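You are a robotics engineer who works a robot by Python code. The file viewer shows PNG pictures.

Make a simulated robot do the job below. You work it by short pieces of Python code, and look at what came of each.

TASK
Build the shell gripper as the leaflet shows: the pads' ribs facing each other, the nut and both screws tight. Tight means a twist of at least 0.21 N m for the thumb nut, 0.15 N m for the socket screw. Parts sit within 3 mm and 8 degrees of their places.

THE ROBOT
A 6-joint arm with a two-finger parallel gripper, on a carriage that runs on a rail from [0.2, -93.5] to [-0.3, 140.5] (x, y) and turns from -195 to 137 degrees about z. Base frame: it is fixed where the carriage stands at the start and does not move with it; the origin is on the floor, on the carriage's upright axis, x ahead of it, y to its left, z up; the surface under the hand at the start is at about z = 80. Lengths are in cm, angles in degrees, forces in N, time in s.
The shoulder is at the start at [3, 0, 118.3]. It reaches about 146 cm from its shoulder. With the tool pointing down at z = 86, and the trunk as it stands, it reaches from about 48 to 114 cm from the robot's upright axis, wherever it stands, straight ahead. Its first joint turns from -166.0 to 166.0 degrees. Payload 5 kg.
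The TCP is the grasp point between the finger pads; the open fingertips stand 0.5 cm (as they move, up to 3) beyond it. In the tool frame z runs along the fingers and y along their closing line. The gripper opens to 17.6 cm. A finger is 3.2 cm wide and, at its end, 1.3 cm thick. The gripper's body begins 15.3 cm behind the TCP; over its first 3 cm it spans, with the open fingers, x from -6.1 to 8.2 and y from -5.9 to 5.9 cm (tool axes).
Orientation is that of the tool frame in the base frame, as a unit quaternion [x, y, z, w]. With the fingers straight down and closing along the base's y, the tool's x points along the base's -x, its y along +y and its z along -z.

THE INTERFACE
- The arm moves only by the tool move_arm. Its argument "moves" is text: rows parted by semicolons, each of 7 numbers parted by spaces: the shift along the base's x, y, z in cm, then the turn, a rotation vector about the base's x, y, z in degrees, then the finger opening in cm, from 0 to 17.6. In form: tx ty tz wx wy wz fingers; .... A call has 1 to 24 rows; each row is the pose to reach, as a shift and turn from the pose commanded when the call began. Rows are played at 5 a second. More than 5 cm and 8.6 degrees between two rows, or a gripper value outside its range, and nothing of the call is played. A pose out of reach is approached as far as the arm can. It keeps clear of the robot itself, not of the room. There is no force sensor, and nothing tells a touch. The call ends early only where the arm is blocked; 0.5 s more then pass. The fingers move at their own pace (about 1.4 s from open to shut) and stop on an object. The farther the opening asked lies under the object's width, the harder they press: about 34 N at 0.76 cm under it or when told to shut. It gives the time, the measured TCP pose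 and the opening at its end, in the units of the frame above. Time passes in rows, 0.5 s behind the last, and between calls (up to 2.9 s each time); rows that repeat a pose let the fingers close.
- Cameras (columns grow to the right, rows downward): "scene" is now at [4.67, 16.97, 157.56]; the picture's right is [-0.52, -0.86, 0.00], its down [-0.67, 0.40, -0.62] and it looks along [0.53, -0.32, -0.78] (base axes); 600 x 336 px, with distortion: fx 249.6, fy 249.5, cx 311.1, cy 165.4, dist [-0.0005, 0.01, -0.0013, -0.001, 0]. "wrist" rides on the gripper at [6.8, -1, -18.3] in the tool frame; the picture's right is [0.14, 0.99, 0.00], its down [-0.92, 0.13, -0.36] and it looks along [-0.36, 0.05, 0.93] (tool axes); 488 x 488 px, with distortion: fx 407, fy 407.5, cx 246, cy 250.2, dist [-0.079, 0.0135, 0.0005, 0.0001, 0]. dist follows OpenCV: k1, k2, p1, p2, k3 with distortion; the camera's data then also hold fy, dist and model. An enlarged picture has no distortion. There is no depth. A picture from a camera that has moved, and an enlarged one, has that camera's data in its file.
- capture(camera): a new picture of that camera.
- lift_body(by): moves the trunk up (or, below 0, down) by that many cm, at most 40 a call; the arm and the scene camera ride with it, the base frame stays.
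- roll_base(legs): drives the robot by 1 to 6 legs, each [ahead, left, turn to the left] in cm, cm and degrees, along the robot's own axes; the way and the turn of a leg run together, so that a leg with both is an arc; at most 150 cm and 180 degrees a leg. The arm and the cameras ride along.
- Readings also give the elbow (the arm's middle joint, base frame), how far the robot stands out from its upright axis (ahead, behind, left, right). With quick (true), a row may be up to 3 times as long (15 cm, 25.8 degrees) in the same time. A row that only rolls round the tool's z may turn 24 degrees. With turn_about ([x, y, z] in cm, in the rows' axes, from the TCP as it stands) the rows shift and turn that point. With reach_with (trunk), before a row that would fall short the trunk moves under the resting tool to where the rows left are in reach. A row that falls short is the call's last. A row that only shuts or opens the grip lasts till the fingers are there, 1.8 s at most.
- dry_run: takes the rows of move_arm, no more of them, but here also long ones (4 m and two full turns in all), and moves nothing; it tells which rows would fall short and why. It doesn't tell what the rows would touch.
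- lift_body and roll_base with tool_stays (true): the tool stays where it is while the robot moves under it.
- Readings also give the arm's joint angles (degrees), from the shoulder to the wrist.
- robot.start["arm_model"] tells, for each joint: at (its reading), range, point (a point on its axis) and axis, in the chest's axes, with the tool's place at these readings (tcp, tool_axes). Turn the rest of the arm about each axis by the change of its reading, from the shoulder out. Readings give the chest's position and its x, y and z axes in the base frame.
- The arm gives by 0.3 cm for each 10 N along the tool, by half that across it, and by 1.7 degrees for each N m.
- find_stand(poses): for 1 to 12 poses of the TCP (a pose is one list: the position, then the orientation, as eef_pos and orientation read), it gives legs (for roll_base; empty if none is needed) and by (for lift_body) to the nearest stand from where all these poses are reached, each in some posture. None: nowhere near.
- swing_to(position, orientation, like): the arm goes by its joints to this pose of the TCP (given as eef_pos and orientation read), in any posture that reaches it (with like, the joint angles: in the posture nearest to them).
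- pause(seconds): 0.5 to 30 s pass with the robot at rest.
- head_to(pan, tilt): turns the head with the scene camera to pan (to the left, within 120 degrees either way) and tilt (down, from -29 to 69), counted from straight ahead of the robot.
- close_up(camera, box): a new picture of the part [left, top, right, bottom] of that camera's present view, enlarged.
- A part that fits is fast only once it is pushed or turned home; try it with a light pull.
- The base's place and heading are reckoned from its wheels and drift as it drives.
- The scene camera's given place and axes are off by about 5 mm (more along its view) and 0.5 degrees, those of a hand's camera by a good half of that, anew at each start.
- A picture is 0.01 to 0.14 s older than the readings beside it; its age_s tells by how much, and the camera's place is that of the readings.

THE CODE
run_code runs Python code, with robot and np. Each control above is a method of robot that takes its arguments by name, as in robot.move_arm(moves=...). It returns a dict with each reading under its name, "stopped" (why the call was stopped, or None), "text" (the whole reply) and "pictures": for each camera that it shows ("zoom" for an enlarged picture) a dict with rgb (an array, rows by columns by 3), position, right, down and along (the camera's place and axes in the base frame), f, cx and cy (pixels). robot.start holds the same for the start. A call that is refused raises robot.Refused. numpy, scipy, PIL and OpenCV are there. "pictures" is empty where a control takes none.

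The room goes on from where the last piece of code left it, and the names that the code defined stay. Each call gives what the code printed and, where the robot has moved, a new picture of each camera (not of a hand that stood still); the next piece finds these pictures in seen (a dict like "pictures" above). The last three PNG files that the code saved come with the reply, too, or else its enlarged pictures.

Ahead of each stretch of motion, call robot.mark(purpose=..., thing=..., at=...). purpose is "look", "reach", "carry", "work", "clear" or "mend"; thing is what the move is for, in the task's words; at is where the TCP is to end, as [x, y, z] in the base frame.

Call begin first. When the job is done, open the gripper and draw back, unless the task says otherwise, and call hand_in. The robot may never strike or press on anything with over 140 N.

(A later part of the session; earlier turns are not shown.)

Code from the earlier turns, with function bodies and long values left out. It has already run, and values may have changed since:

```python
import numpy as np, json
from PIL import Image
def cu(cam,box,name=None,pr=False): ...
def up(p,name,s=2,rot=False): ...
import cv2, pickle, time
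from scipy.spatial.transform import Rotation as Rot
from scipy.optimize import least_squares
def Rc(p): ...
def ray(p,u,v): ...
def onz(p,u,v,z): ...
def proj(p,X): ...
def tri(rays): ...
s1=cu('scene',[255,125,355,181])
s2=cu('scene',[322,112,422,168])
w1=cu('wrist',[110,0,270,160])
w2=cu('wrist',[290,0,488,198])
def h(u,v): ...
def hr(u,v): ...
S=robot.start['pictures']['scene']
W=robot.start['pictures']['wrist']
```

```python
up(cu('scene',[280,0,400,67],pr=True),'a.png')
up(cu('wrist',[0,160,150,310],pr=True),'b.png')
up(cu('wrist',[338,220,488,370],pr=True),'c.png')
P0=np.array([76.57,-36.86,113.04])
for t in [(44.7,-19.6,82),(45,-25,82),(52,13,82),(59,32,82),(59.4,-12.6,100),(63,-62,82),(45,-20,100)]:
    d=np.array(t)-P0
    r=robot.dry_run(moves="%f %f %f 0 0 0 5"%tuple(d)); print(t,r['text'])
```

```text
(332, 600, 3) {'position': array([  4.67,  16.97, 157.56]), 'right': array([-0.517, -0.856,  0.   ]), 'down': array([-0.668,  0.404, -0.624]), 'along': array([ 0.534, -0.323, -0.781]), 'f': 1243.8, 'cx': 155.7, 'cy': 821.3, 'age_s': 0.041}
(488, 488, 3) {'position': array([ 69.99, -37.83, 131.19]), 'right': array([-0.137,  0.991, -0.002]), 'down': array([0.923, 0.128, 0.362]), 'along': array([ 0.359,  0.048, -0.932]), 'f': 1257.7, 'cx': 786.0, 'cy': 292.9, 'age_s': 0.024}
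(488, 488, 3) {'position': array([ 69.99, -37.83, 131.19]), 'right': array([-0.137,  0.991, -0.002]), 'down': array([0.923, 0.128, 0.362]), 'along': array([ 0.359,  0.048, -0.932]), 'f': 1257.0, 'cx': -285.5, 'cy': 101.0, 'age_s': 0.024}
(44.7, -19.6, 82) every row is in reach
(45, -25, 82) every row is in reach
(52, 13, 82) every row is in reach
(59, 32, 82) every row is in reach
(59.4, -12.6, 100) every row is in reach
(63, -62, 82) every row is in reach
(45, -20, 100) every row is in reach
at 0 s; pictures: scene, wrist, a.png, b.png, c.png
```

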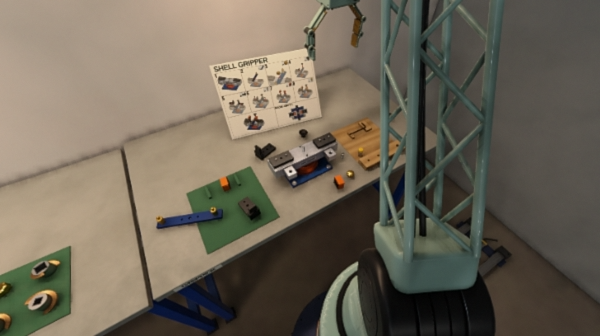

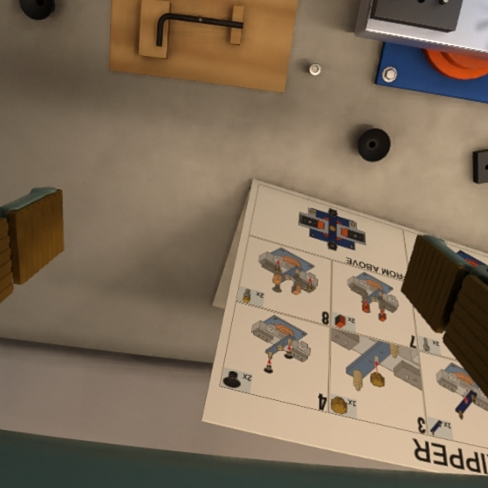

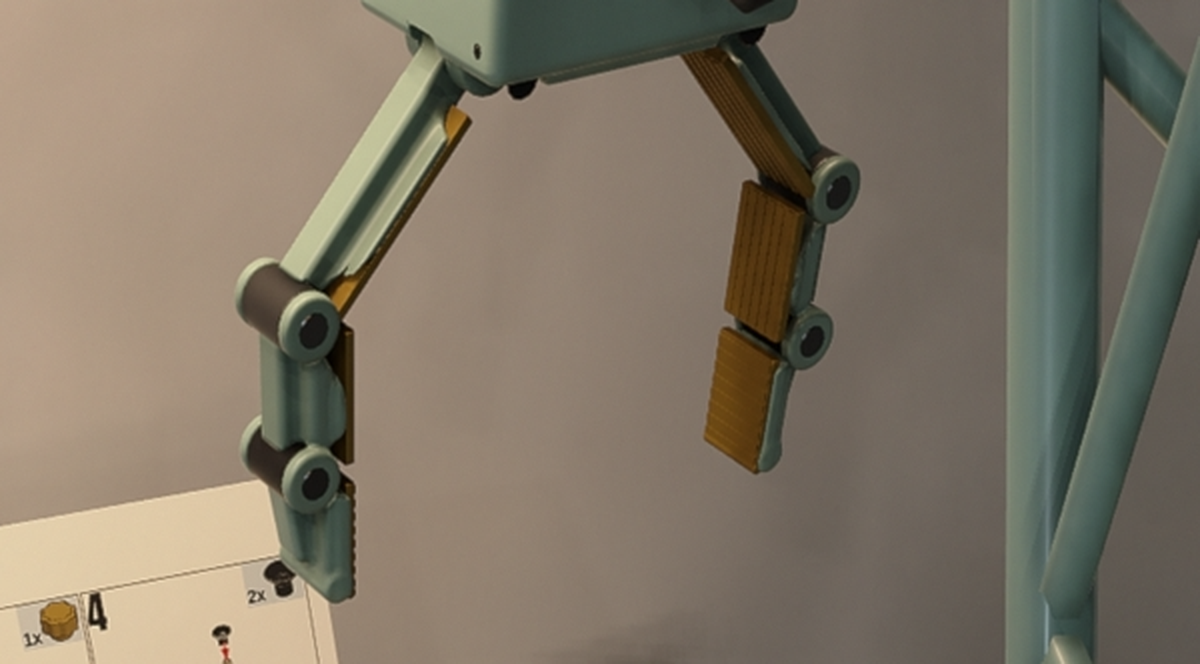

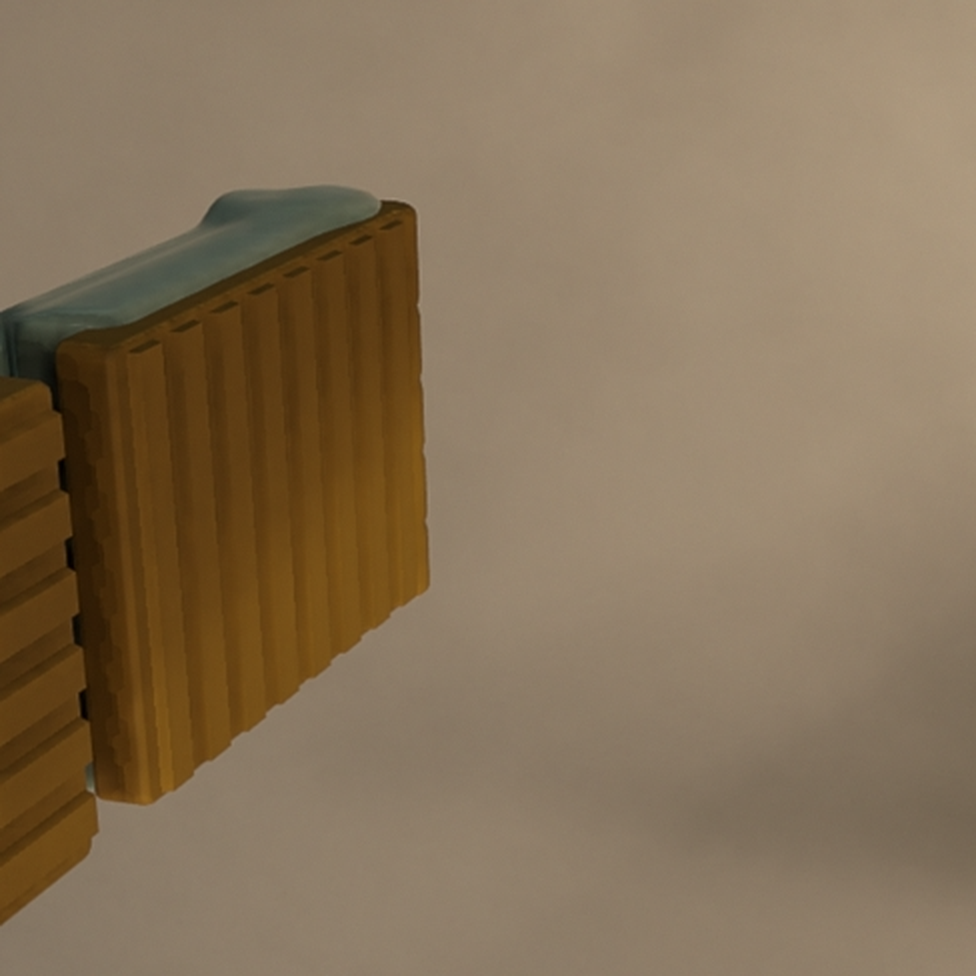

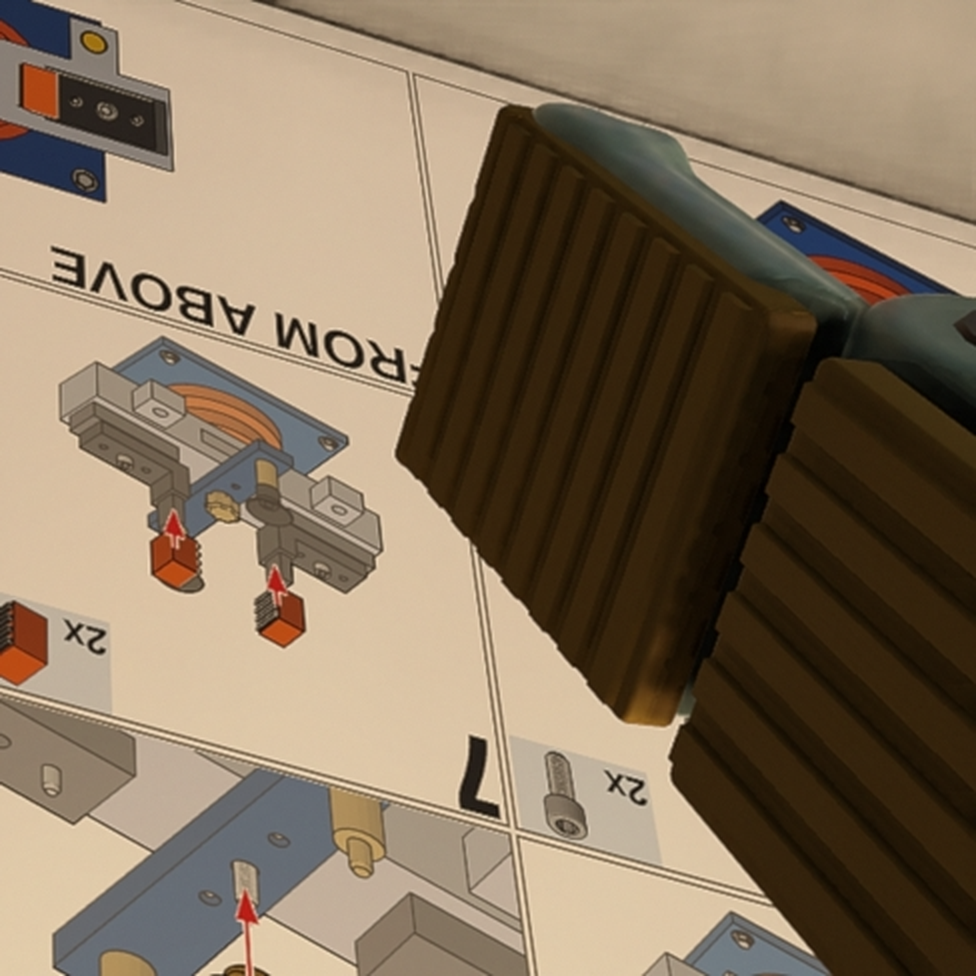

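```python
import os
R0=Rot.from_quat([0,1,0,0])
CMD={'p':np.array([76.57,-36.86,113.04]),'R':R0,'yaw':0.0,'g':17.6}
LAST={'r':robot.start}
VIEWS={}
def mosaic(cam,box,zoom):
    Wd,Hd=(488,488) if cam=='wrist' else (600,336)
    f0=407. if cam=='wrist' else 249.6
    tw,th=Wd/zoom,Hd/zoom
    l,t,r,b=box
    nx=max(1,int(np.ceil((r-l-tw)/(tw*0.88)))+1); ny=max(1,int(np.ceil((b-t-th)/(th*0.88)))+1)
    xs=np.linspace(l,max(l,r-tw),nx); ys=np.linspace(t,max(t,b-th),ny)
    T=[]
    for y in ys:
        for x in xs:
            T.append(cu(cam,[float(x),float(y),float(min(x+tw,Wd)),float(min(y+th,Hd))]))
    F=f0*zoom
    x0=min((0-p['cx'])/p['f'] for p in T);x1=max((p['rgb'].shape[1]-1-p['cx'])/p['f'] for p in T)
    y0=min((0-p['cy'])/p['f'] for p in T);y1=max((p['rgb'].shape[0]-1-p['cy'])/p['f'] for p in T)
    cx,cy=-x0*F,-y0*F; w,hh=int((x1-x0)*F)+1,int((y1-y0)*F)+1
    acc=np.zeros((hh,w,3),np.float32);wt=np.zeros((hh,w),np.float32)
    for p in T:
        s=F/p['f']; M=np.array([[s,0,cx-s*p['cx']],[0,s,cy-s*p['cy']]])
        im=p['rgb'].astype(np.float32); H_,W_=im.shape[:2]
        m=np.minimum.outer(np.minimum(np.arange(H_),np.arange(H_)[::-1]),np.minimum(np.arange(W_),np.arange(W_)[::-1])).astype(np.float32)
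        m=np.clip(m,0,25)+1e-3
        a=cv2.warpAffine(im,M,(w,hh),flags=cv2.INTER_CUBIC,borderMode=cv2.BORDER_REPLICATE); mm=cv2.warpAffine(m,M,(w,hh))
        acc+=a*mm[...,None];wt+=mm
    out={k:T[0][k] for k in('position','right','down','along')}
    out.update(rgb=np.clip(acc/np.maximum(wt,1e-6)[...,None],0,255).astype(np.uint8),f=F,cx=cx,cy=cy,cam=cam)
    return out
def snap(name,cam='wrist',box=None,zoom=3):
    if box is None: box=[0,0,488,488] if cam=='wrist' else [140,40,440,270]
    m=mosaic(cam,box,zoom); r=LAST['r']
    m.update(cmd_p=CMD['p'].copy(),cmd_R=CMD['R'],meas_p=np.array(r['eef_pos']),meas_q=np.array(r['orientation']),gap=r['finger_gap'],joints=r['joint angles'],chest=r['chest position'],name=name)
    VIEWS[name]=m; return m
def show(v,box=None,name='a.png',s=None,gam=1.0,grid=True,pts=None):
    if isinstance(v,str): v=VIEWS[v]
    im=v['rgb']; H_,W_=im.shape[:2]
    if box is None: box=[0,0,W_,H_]
    l,t,r,b=[int(x) for x in box]
    if s is None: s=1000/max(r-l,b-t)
    M=np.array([[s,0,-l*s],[0,s,-t*s]],float)
    src=im if s>=0.8 else cv2.GaussianBlur(im,(0,0),0.4/s)
    o=cv2.warpAffine(src,M,(int((r-l)*s),int((b-t)*s)),flags=cv2.INTER_CUBIC)
    if gam!=1: o=(255*(o/255.)**gam).astype(np.uint8)
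    o=np.ascontiguousarray(o)
    if grid:
        st=[x for x in(10,20,50,100,200,500) if x*s>=70][0]
        for x in range((l//st+1)*st,r,st):
            X=int((x-l)*s);cv2.line(o,(X,0),(X,8),(0,255,255),1);cv2.putText(o,str(x),(X+2,20),0,0.4,(0,255,255),1)
        for y in range((t//st+1)*st,b,st):
            Y=int((y-t)*s);cv2.line(o,(0,Y),(8,Y),(0,255,255),1);cv2.putText(o,str(y),(10,Y+4),0,0.4,(0,255,255),1)
    if pts is not None:
        for q in pts:
            cv2.circle(o,(int((q[0]-l)*s*16),int((q[1]-t)*s*16)),20,(255,0,0) if len(q)<3 else tuple(int(c) for c in q[2:5]),-1,cv2.LINE_AA,4)
    if name: Image.fromarray(o).save(name)
    return o
t0=time.time()
snap('w0'); print(time.time()-t0); snap('s0','scene',[140,40,440,270],5); print(time.time()-t0)
print(VIEWS['w0']['rgb'].shape,VIEWS['s0']['rgb'].shape)
show('s0',s=0.9)
```

```text
18.32037591934204
28.4185950756073
(1549, 1553, 3) (1150, 1507, 3)
at 0 s; pictures: a.png
```

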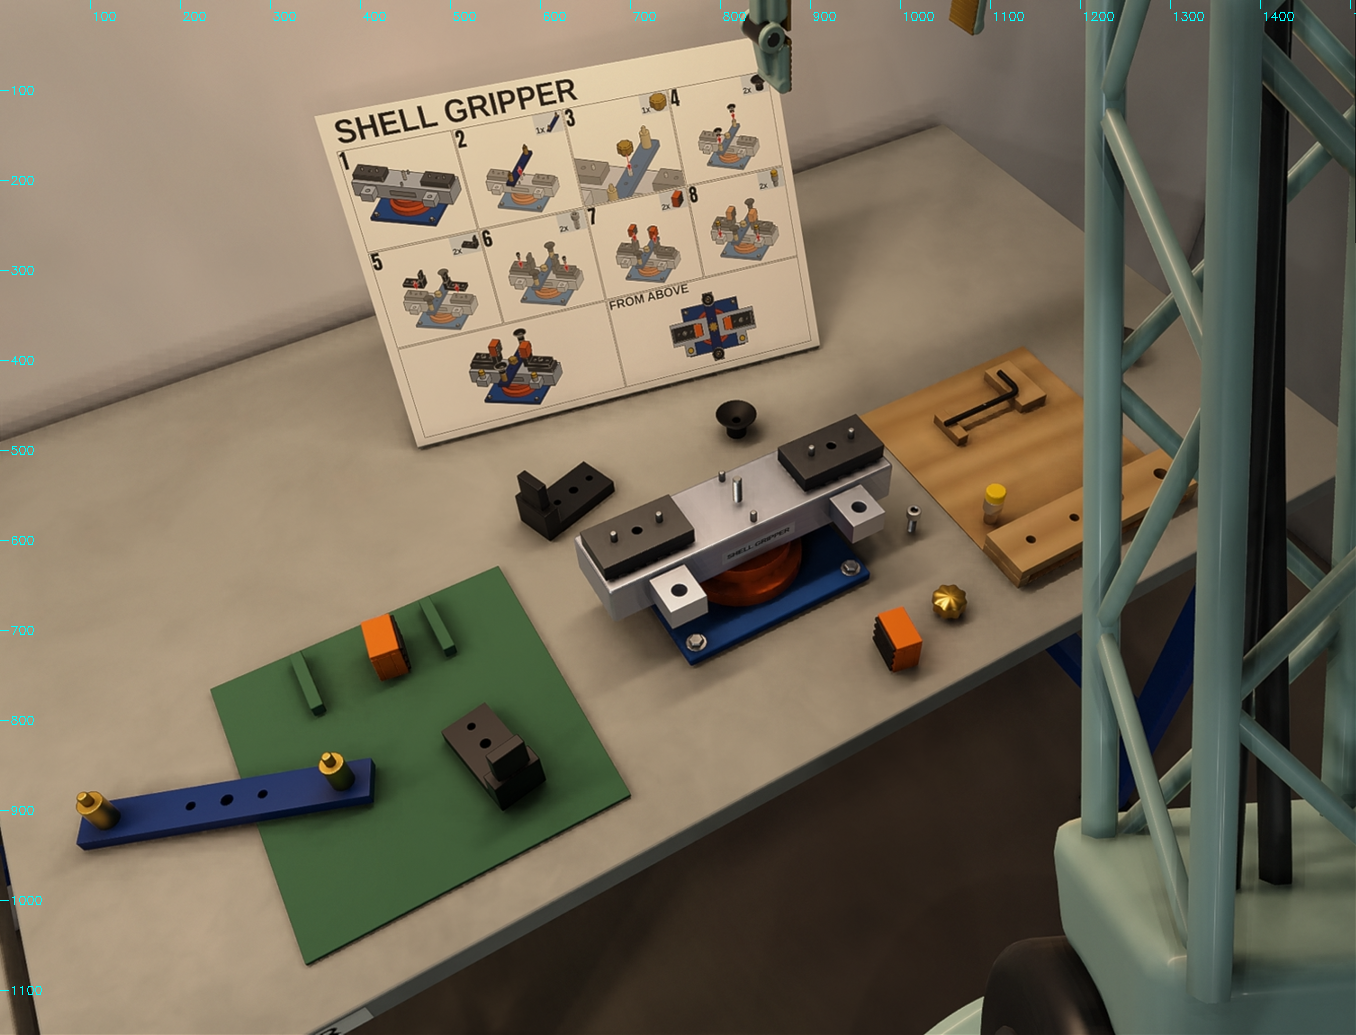

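```python
def Ryaw(y): return Rot.from_euler('z',y,degrees=True)*R0
def rows_for(wps,step=4.0,astep=8.0,ease=True):
    """wps: list of dict(p,yaw,g[,step]); returns absolute rows (p,yaw,g)"""
    out=[];p=CMD['p'].copy();y=CMD['yaw'];g=CMD['g']
    for i,w in enumerate(wps):
        p2=np.array(w.get('p',p),float);y2=w.get('yaw',y);g2=w.get('g',g)
        d=np.linalg.norm(p2-p);st=w.get('step',step)
        a=w.get('astep',astep if d>1e-6 else 23.0)
        n=max(1,int(np.ceil(max(d/st,abs(y2-y)/a)-1e-9)),w.get('n',1))
        for k in range(1,n+1):
            t=k/n; out.append((p+(p2-p)*t,y+(y2-y)*t,g+(g2-g)*t if not w.get('gnow') else g2))
        p,y,g=p2,y2,g2
    return out
TILT={'v':np.zeros(3)}
def play(rows,dry=False,quiet=False):
    r=None
    while rows:
        n=len(rows) if len(rows)<=24 else int(np.ceil(len(rows)/np.ceil(len(rows)/24)))
        ch,rows=rows[:n],rows[n:]
        txt=';'.join('%.3f %.3f %.3f 0 0 %.3f %.3f'%(*(p-CMD['p']),y-CMD['yaw'],min(max(g,0),17.6)) for p,y,g in ch)
        if dry: print(robot.dry_run(moves=txt)['text']); return
        r=robot.move_arm(moves=txt); LAST['r']=r
        dy=ch[-1][1]-CMD['yaw']
        CMD.update(p=ch[-1][0].copy(),yaw=ch[-1][1],g=ch[-1][2],R=Rot.from_euler('z',dy,degrees=True)*CMD['R'])
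        if r['stopped']: print('STOPPED',r['text']); break
    if not quiet: status()
    return r
def status():
    r=LAST['r']; e=(Rot.from_quat(r['orientation'])*CMD['R'].inv()).as_rotvec(degrees=True)
    print('t',r['time'],'cmd',CMD['p'],'yaw %.2f g %.2f'%(CMD['yaw'],CMD['g']),'| meas-cmd',np.array(r['eef_pos'])-CMD['p'],'rot',e,'gap',r['finger_gap'],'j',r['joint angles'],'chest',r['chest position'])
def go(*wps,**k):
    dry=k.pop('dry',False);q=k.pop('quiet',False)
    return play(rows_for(wps,**k),dry,q)
s0=VIEWS['s0']
for n,(u,v) in dict(h1=(211,895),h2=(252,889),h3=(291,882),c1=(86,937),c2=(414,843)).items(): print(n,onz(s0,u,v,80.5))
robot.mark(purpose='reach',thing='cross bar',at=[58.8,32,83])
r=go(dict(p=[59,-20,110],g=6.0))
print(r['text'])
snap('w1'); show('w1',s=0.75)
```

```text
h1 [60.033 34.437 80.5  ]
h2 [59.052 31.958 80.5  ]
h3 [58.209 29.557 80.5  ]
c1 [61.202 42.214 80.5  ]
c2 [56.777 21.436 80.5  ]
t 1.9 cmd [ 59. -20. 110.] yaw 0.00 g 6.00 | meas-cmd [ 0.25 -0.32 -0.2 ] rot [-0.688 -0.688  0.115] gap 6.04 j [19.5, 20.5, 0.0, 121.7, -0.7, 37.1, -18.9] chest [-0.08, -0.09, 118.21]
time: 1.9
eef_pos: [59.25, -20.32, 109.8]
orientation: [-0.001, 1.0, -0.006, 0.006]
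finger_gap: 6.04
joint angles: [19.5, 20.5, 0.0, 121.7, -0.7, 37.1, -18.9]
elbow: [28.23, -8.93, 177.89]
joints allow a turn about the tool's z of: [190.0, -150.0]
trunk travel left (down, up): [-15.0, 20.0]
robot x, y, heading: [-0.06, 0.07, -0.2]
stands out: [65.9, 24.7, 163.5, 116.5]
chest position: [-0.08, -0.09, 118.21]
chest axes: [[1.0, -0.0001, -0.0002], [0.0001, 1.0, 0.0003], [0.0002, -0.0003, 1.0]]
head pan, tilt: [-31.2, 51.4]
at 2 s; pictures: scene, wrist, a.png
```

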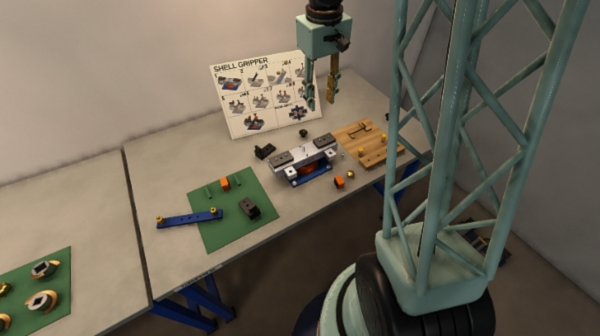

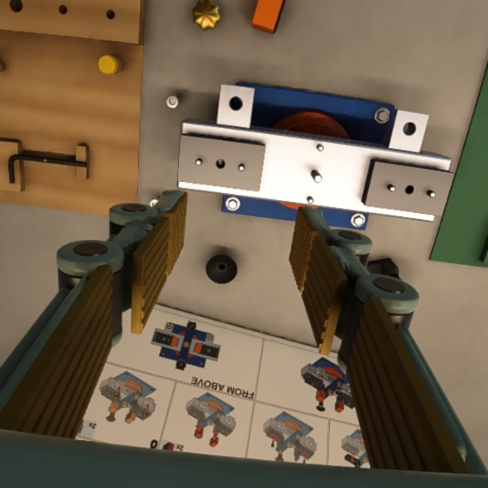

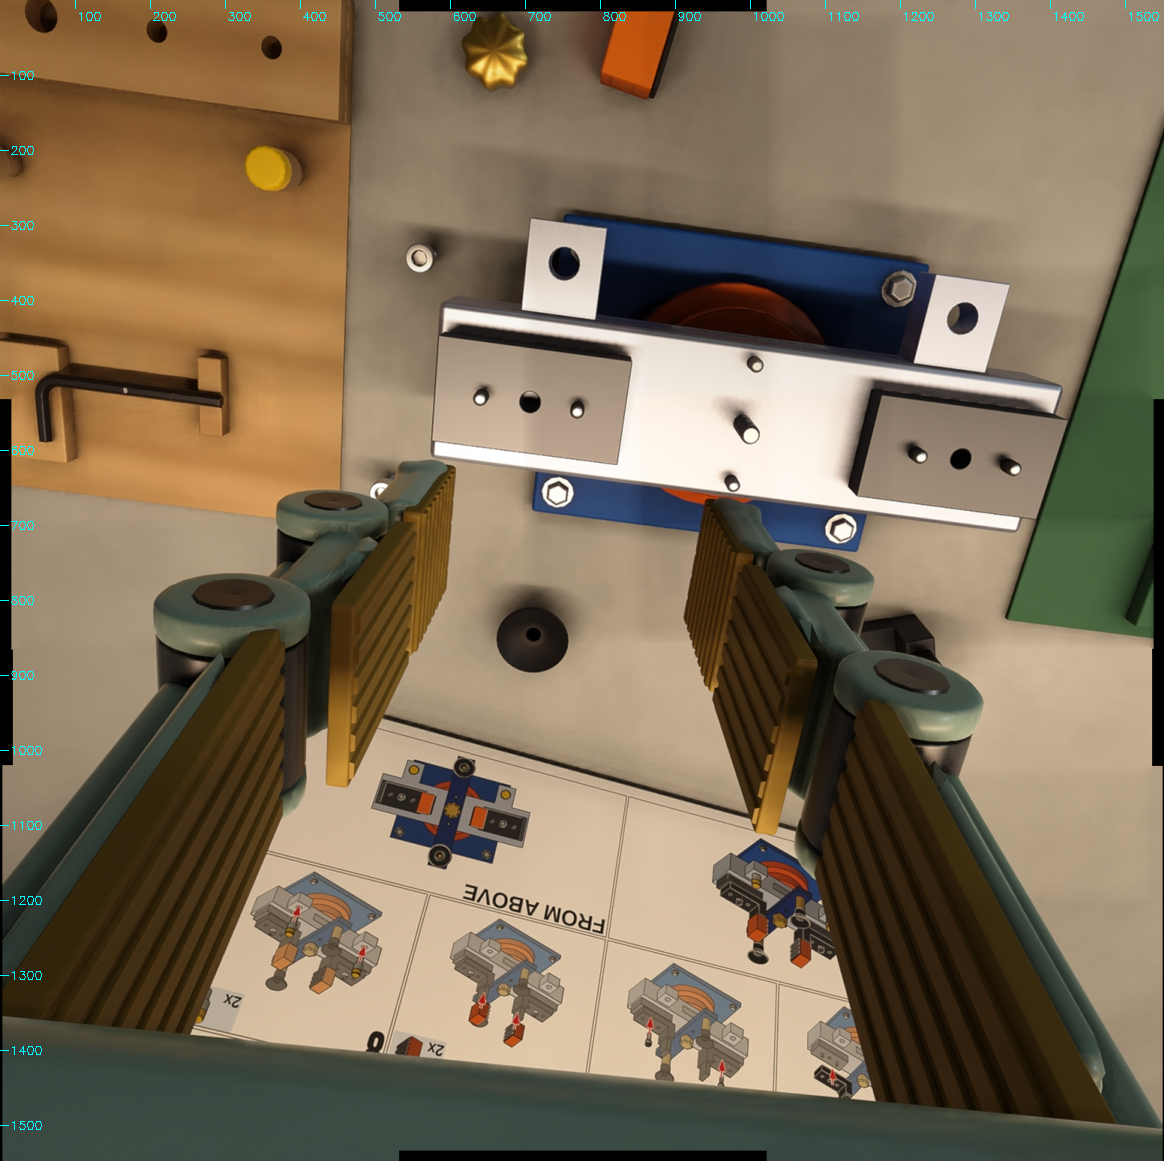

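```python
r=robot.capture(camera='wrist'); print(r['text']); print({k:v for k,v in r['pictures']['wrist'].items() if k!='rgb'})
print({k:v for k,v in LAST['r']['pictures']['wrist'].items() if k!='rgb'})
print({k:VIEWS['w1'][k] for k in('position','right','down','along')})
for nm in('w0','w1'):
    v=VIEWS[nm];R=Rot.from_quat(v['meas_q'])
    print(R.inv().apply(v['position']-v['meas_p']),R.inv().apply(Rc(v).T))
snap('s1','scene',[280,60,440,200],6); show('s1',s=1.2)
```

```text
taken
{'position': array([ 52.38, -21.01, 128.12]), 'right': array([-0.139,  0.99 , -0.013]), 'down': array([0.919, 0.134, 0.37 ]), 'along': array([ 0.368,  0.039, -0.929]), 'f': 407.0, 'cx': 246.0, 'cy': 250.2, 'fy': 407.5, 'dist': array([-0.079,  0.013,  0.001,  0.   ,  0.   ]), 'model': 'radial', 'age_s': 0.026}
Traceback (most recent call last):
  File "code11", line 3, in <module>
    print({k:v for k,v in LAST['r']['pictures']['wrist'].items() if k!='rgb'})
                          ~~~~~~~~~~~~~~~~~~~~~^^^^^^^^^
KeyError: 'wrist'
at 2 s; pictures: none, as the robot has not moved
```

```python
print(r.keys())
print({k:VIEWS['w1'][k] for k in('position','right','down','along')})
for nm in('w0','w1'):
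    v=VIEWS[nm];R=Rot.from_quat(v['meas_q'])
    print(R.inv().apply(v['position']-v['meas_p']),R.inv().apply(Rc(v).T))
print((Rot.from_matrix(Rc(VIEWS['w1']))*Rot.from_matrix(Rc(VIEWS['w0'])).inv()).as_rotvec(degrees=True))
print(robot.dry_run(moves='0 0 0 0 0 0 6'))
snap('s1','scene',[280,60,440,200],6); show('s1',s=1.1)
```

```text
dict_keys(['stopped', 'text', 'taken', 'pictures'])
{'position': array([ 52.38, -21.01, 128.12]), 'right': array([-0.139,  0.99 , -0.013]), 'down': array([0.919, 0.134, 0.37 ]), 'along': array([ 0.368,  0.039, -0.929])}
[  6.58  -0.97 -18.15] [[ 0.137  0.991  0.002]
 [-0.923  0.128 -0.362]
 [-0.359  0.048  0.932]]
[  6.651  -0.897 -18.392] [[ 0.137  0.991 -0.001]
 [-0.924  0.127 -0.36 ]
 [-0.357  0.05   0.933]]
[-0.573 -0.58   0.127]
{'stopped': None, 'text': 'every row is in reach', 'every row is in reach': '', 'pictures': {}}
at 2 s; pictures: scene, wrist, a.png
```

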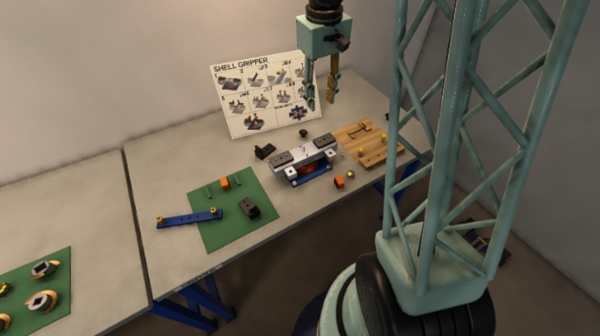

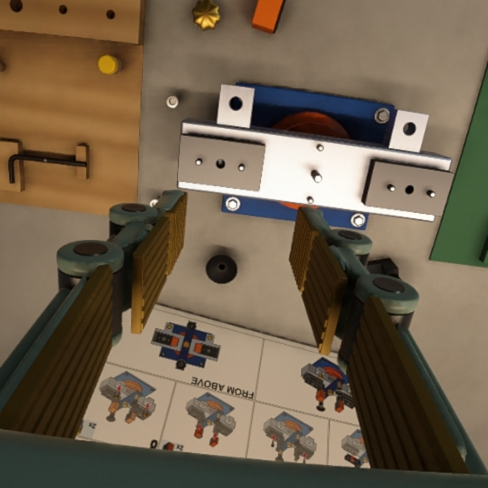

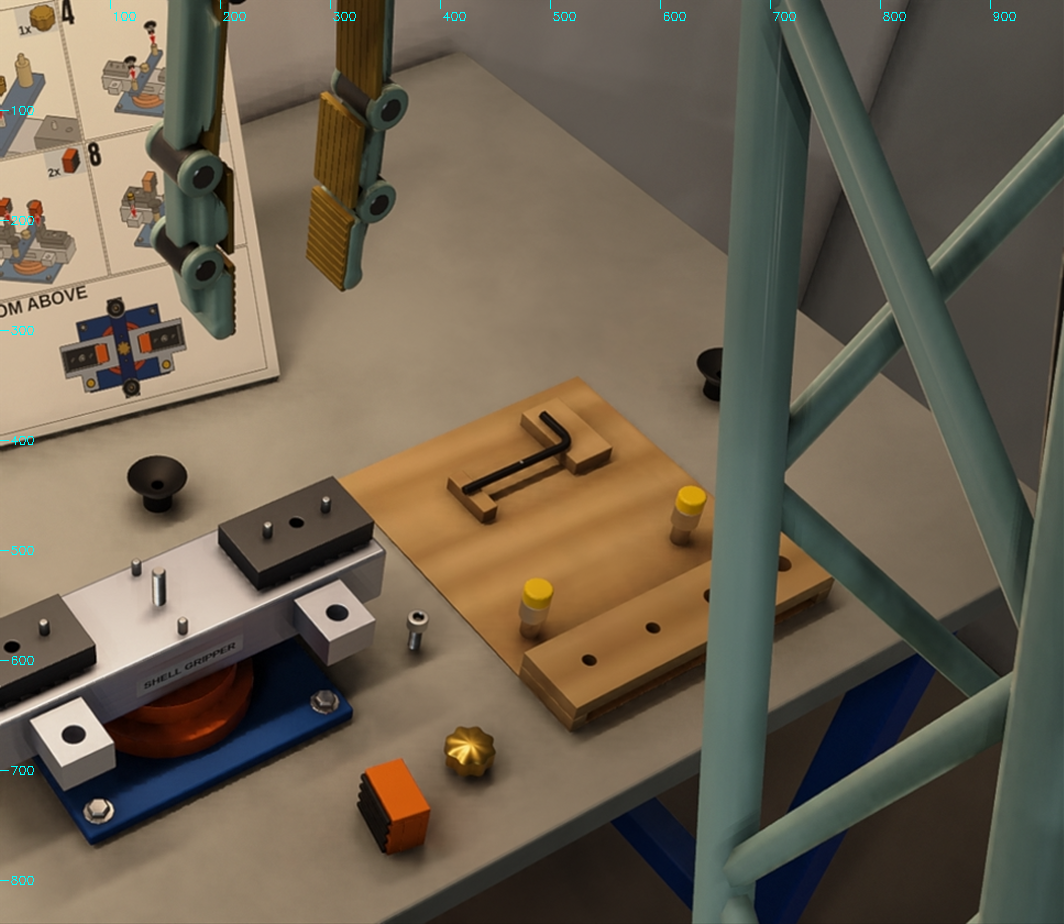

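```python
r=go(dict(p=[58.5,0,105],yaw=22,g=5.0),step=3.5)
snap('w2'); show('w2',s=0.75)
snap('s2','scene',[140,40,440,270],5)
v=VIEWS['w2'];R=Rot.from_quat(v['meas_q'])
print(v['position'],R.inv().apply(v['position']-v['meas_p']),R.inv().apply(Rc(v).T))
```

```text
t 3.8 cmd [ 58.5   0.  105. ] yaw 22.00 g 5.00 | meas-cmd [ 0.08 -0.16 -0.22] rot [-0.203 -0.156  0.013] gap 5.04 j [0.0, 22.0, 0.0, 128.6, -0.4, 29.3, -21.8] chest [-0.09, -0.06, 118.21]
[ 52.63  -3.48 123.02] [  6.739  -0.926 -18.244] [[ 0.142  0.99  -0.001]
 [-0.924  0.132 -0.36 ]
 [-0.356  0.052  0.933]]
at 4 s; pictures: scene, wrist, a.png
```

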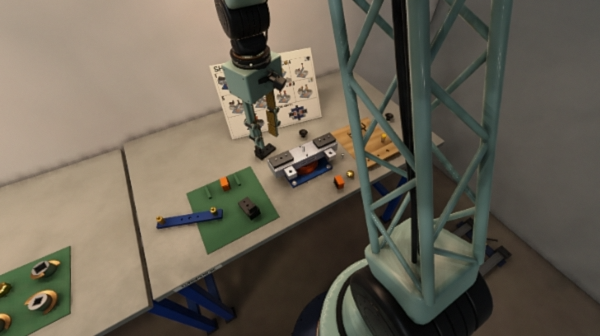

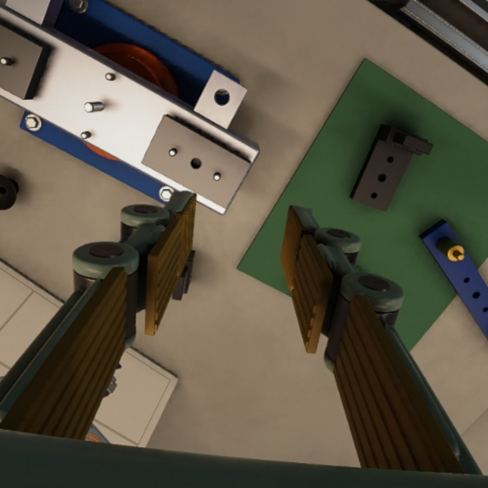

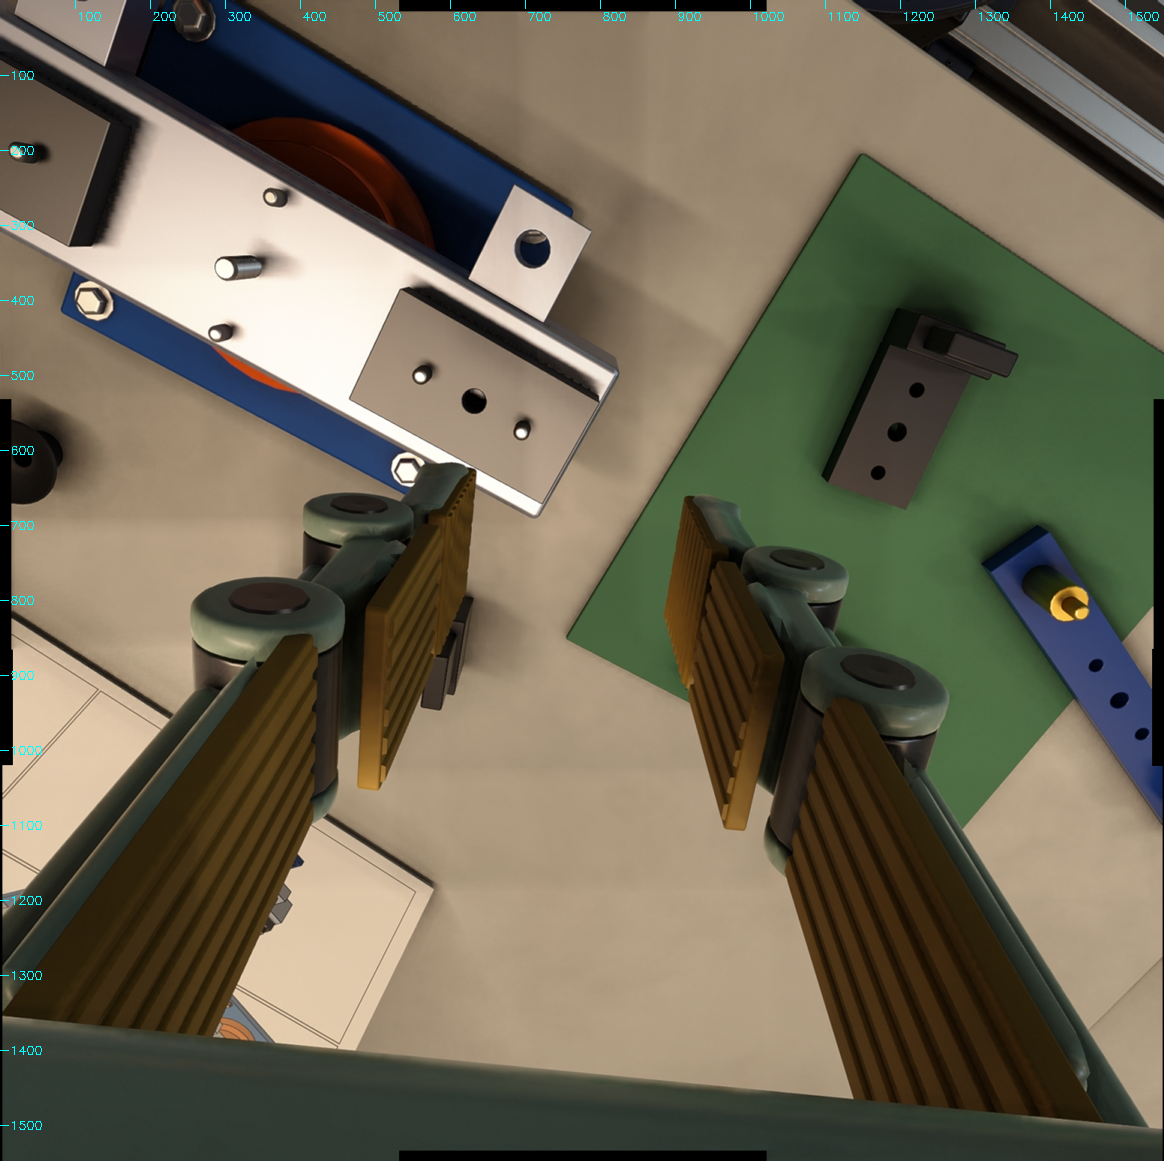

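```python
r=go(dict(p=[58.8,24,98],yaw=58,g=5.0),dict(p=[58.9,31.5,92],yaw=69.5,g=5.0,step=2.5),step=4)
snap('w3'); show('w3',s=0.75)
snap('s3','scene',[140,100,300,260],6)
v=VIEWS['w3'];R=Rot.from_quat(v['meas_q'])
print(v['position'],R.inv().apply(v['position']-v['meas_p']),R.inv().apply(Rc(v).T))
```

```text
t 6.4 cmd [58.9 31.5 92. ] yaw 69.50 g 5.00 | meas-cmd [-0.02  0.15 -0.17] rot [-0.478  0.087  0.137] gap 5.04 j [-29.6, 37.4, 0.0, 121.1, -0.9, 21.8, -39.2] chest [-0.1, -0.08, 118.21]
[ 57.45  25.01 110.08] [  6.875  -0.997 -18.192] [[ 0.137  0.991 -0.001]
 [-0.923  0.127 -0.363]
 [-0.36   0.05   0.932]]
at 6 s; pictures: scene, wrist, a.png
```

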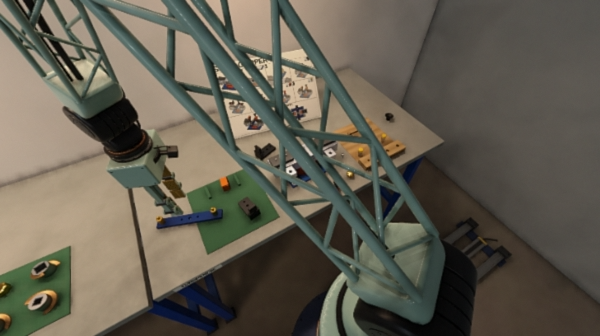

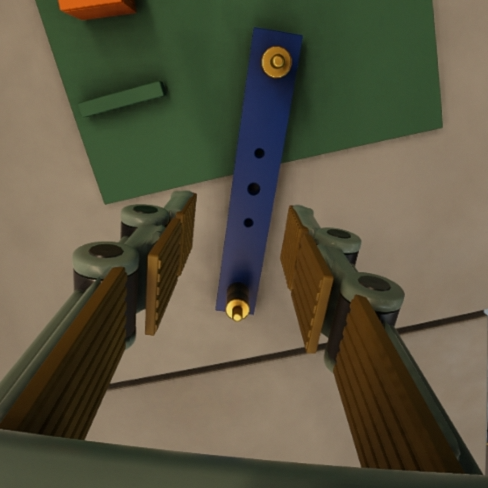

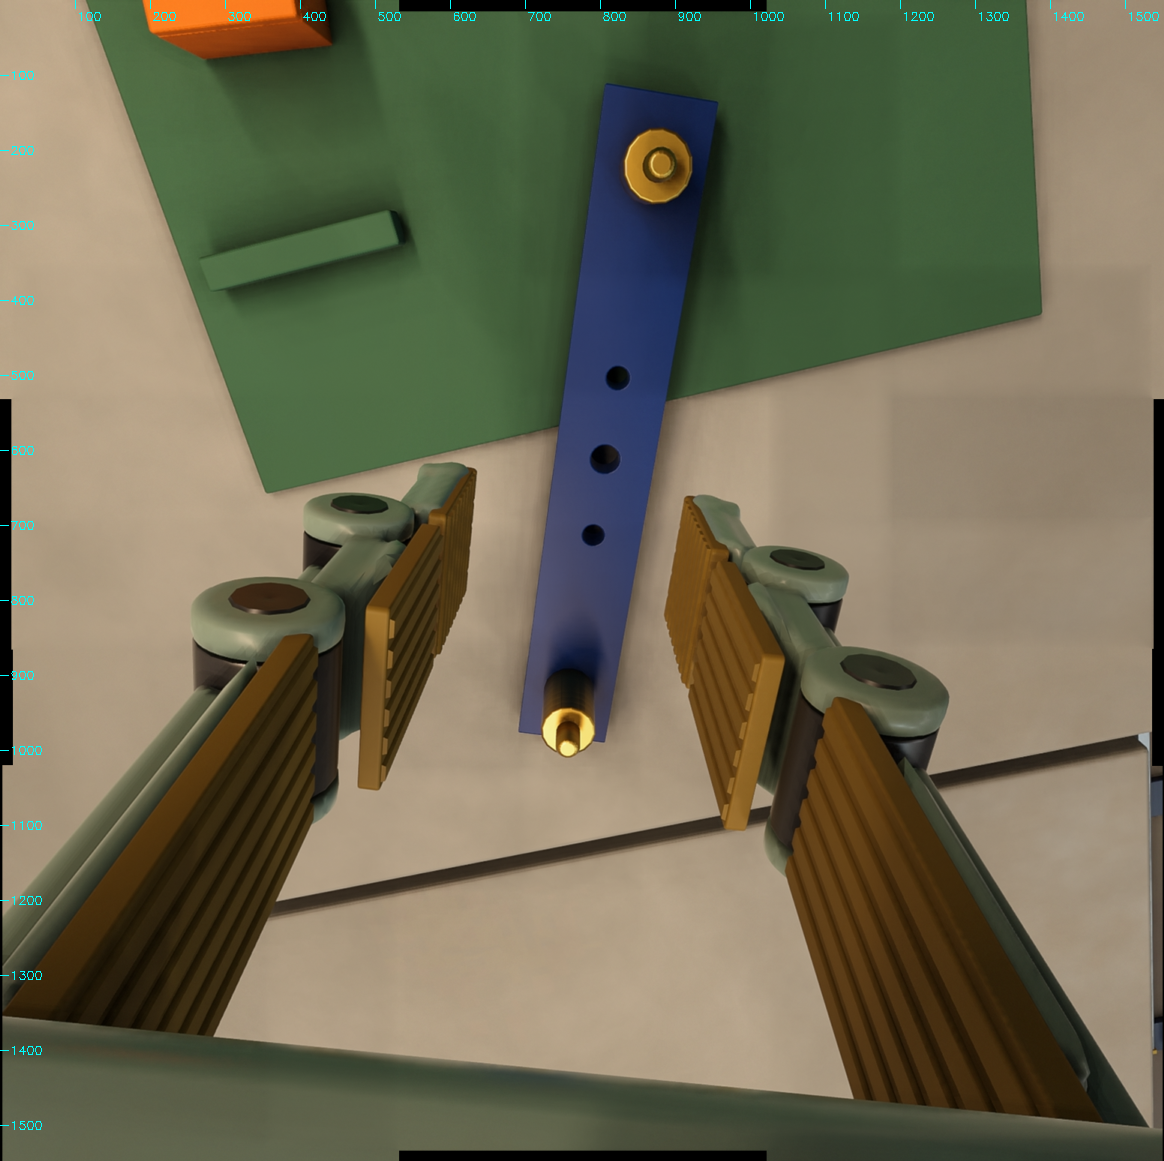

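```python
from scipy.ndimage import map_coordinates, gaussian_filter1d
def V(v): return VIEWS[v] if isinstance(v,str) else v
def fimg(v):
    v=V(v)
    if 'fl' not in v: v['fl']=cv2.GaussianBlur(v['rgb'].astype(np.float32),(0,0),0.6)
    return v['fl']
def edge_search(v,P,N,w=4,pol=0):
    im=fimg(v); ts=np.arange(-w-1.5,w+1.51,0.25)
    xy=P[:,None,:]+N[:,None,:]*ts[None,:,None]
    pr=np.stack([map_coordinates(im[...,c],[xy[...,1],xy[...,0]],order=1,mode='nearest') for c in range(3)],-1)
    g=gaussian_filter1d(pr,2.5,axis=1,order=1)*4
    G=np.sqrt((g**2).mean(-1))
    if pol: G=G*(np.sign(g.mean(-1))==pol)
    Gi=G[:,6:-6]; k=Gi.argmax(1)+6; i=np.arange(len(P))
    a,b,c=G[i,k-1],G[i,k],G[i,k+1]; den=a-2*b+c
    off=np.where(den<-1e-9,0.5*(a-c)/np.where(den<-1e-9,den,-1),0).clip(-1,1)
    t=ts[k]+off*0.25
    ok=(k>6)&(k<len(ts)-7)
    return P+N*t[:,None],b*ok
def ell(v,u,w_,r,pol=1,w=None,arc=(0,360),ret=False):
    c=np.array([u,w_],float); th=np.radians(np.linspace(arc[0],arc[1],72,endpoint=False)); N=np.c_[np.cos(th),np.sin(th)]
    P=c+N*r; w=w or max(3,r*0.4)
    x=np.array([c[0],c[1],r,0,0.])
    for it in range(3):
        E,s=edge_search(v,P,N,w if it==0 else 2.5,pol); m=s>0.15*np.percentile(s,80)
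        def rad(x,a): return x[2]+x[3]*np.cos(2*a)+x[4]*np.sin(2*a)
        def res(x):
            d=E[m]-x[:2];a=np.arctan2(d[:,1],d[:,0]);return np.r_[np.hypot(*d.T)-rad(x,a),x[3:]*0.05]
        x=least_squares(res,x,loss='cauchy',f_scale=0.5 if it==0 else 0.3).x
        P=x[:2]+N*rad(x,th)[:,None]
    if ret: return x,E[m]
    return x[:2]
def linefit(v,a,b,w=4,pol=0,rng=(0.1,0.9)):
    a,b=np.array(a,float),np.array(b,float);d=(b-a)/np.linalg.norm(b-a);n=np.array([-d[1],d[0]])
    t=np.linspace(*rng,40);P=a+(b-a)*t[:,None]
    E,s=edge_search(v,P,np.tile(n,(40,1)),w,pol);m=s>0.2*np.percentile(s,80)
    o=(E-P)@n
    x=least_squares(lambda x:(o-x[0]-x[1]*(t-.5))[m],[np.median(o[m]),0],loss='cauchy',f_scale=0.4).x
    return a+n*(x[0]-x[1]/2),b+n*(x[0]+x[1]/2)
def isect(l1,l2):
    hh=lambda l:np.cross(np.r_[l[0],1],np.r_[l[1],1]);p=np.cross(hh(l1),hh(l2));return p[:2]/p[2]
def poly(v,C,w=3):
    C=np.array(C,float);n=len(C);L=[linefit(v,C[i],C[(i+1)%n],w) for i in range(n)]
    return np.array([isect(L[i-1],L[i]) for i in range(n)])
def corner(v,c,a,b,w=4,rng=(0.05,0.6)): return isect(linefit(v,c,a,w,rng=rng),linefit(v,c,b,w,rng=rng))
OBS={}
def ob(v,name,uv,sig=0.5): OBS[(v,name)]=(np.array(uv,float),sig)
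def montage(keys,name='m.png',half=24,s=3,cols=8,gam=0.7):
    T=[]
    for k in keys:
        uv=OBS[k][0];u,w=int(uv[0]),int(uv[1])
        o=show(k[0],[u-half,w-half,u+half,w+half],None,s,gam,False,[uv]);cv2.putText(o,k[0]+' '+k[1],(2,12),0,0.4,(0,255,255),1);T.append(o)
    while len(T)%cols:T.append(np.zeros_like(T[0]))
    Image.fromarray(np.vstack([np.hstack(T[i:i+cols]) for i in range(0,len(T),cols)])).save(name)
A=lambda *x:np.array(x,float)
k=1/0.75
for n,(u,w,r) in dict(hR=(530,401,14),hL=(961,458,14),eR=(564,263,21),eL=(962,318,21)).items(): ob('w1',n,ell('w1',u*k,w*k,r))
ob('w1','stud',ell('w1',750*k,433*k,11,-1),1)
for pre,C in dict(sR=[(439,335),(631,357),(617,464),(433,441)],sL=[(881,394),(1067,417),(1035,519),(857,495)],ER=[(531,218),(606,228),(596,319),(522,310)],EL=[(936,275),(1009,284),(986,371),(914,362)]).items():
    for i,c in enumerate(poly('w1',np.array(C)*k)): ob('w1',pre+str(i),c)
ob('w1','mat1',corner('w1',A(1006,618)*k,A(1150,170)*k,A(1150,636)*k))
for n,(u,w,r) in dict(hL=(474,401,16),eL=(532,248,25),jA0=(917,390,10),jA1=(897,432,13),jA2=(878,472,10),b0=(1096,665,10),b1=(1119,700,12),b2=(1142,734,9)).items(): ob('w2',n,ell('w2',u*k,w*k,r))
ob('w2','stud',ell('w2',225*k,268*k,12,-1),1)
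for pre,C in dict(sL=[(400,289),(599,402),(540,505),(349,398)],EL=[(514,185),(591,231),(544,322),(469,278)]).items():
    for i,c in enumerate(poly('w2',np.array(C)*k)): ob('w2',pre+str(i),c)
ob('w2','sR1',corner('w2',A(111,121)*k,A(0,60)*k,A(69,246)*k));ob('w2','sR2',corner('w2',A(69,246)*k,A(0,210)*k,A(111,121)*k))
ob('w2','mat0',corner('w2',A(862,153)*k,A(566,637)*k,A(1160,351)*k));ob('w2','mat1',corner('w2',A(566,637)*k,A(862,153)*k,A(686,701)*k))
for n,(u,w,r) in dict(b0=(618,378,16),b1=(604,459,20),b2=(593,535,15)).items(): ob('w3',n,ell('w3',u*k,w*k,r))
ob('w3','mat2',corner('w3',A(267,492)*k,A(86,0)*k,A(555,427)*k));ob('w3','mat3',corner('w3',A(1042,314)*k,A(1026,0)*k,A(670,401)*k))
k=1/0.9
for n,(u,w,r) in dict(hR=(831,445,5),hL=(637,531,5.5),eR=(859,507,8),eL=(679,590,8.5),b0=(262,794,5),b1=(227,800,6.5),b2=(190,806,5),jA1=(485,743,6),jA2=(471,726,4.5),jB0=(558,503,4),jB1=(573,490,5),jB2=(589,478,4)).items(): ob('s0',n,ell('s0',u*k,w*k,r))
for pre,C in dict(sR=[(883,446),(809,479),(779,449),(856,415)],sL=[(694,529),(614,565),(582,531),(669,495)],ER=[(884,511),(852,527),(829,499),(860,485)],EL=[(707,596),(671,613),(650,580),(684,565)]).items():
    for i,c in enumerate(np.array(C)*k): ob('s0',pre+str(i),c)
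C=poly('s0',np.array([(630,797),(498,566),(211,689),(307,965)])*k)
for i,c in enumerate(C): ob('s0','mat%d'%i,c)
montage([k_ for k_ in OBS if k_[0]!='s0'],'a.png'); montage([k_ for k_ in OBS if k_[0]=='s0'],'b.png',half=14,s=5)
show('w0',[900,0,1553,560],'c.png')
```

```text
at 6 s; pictures: a.png, b.png, c.png
```

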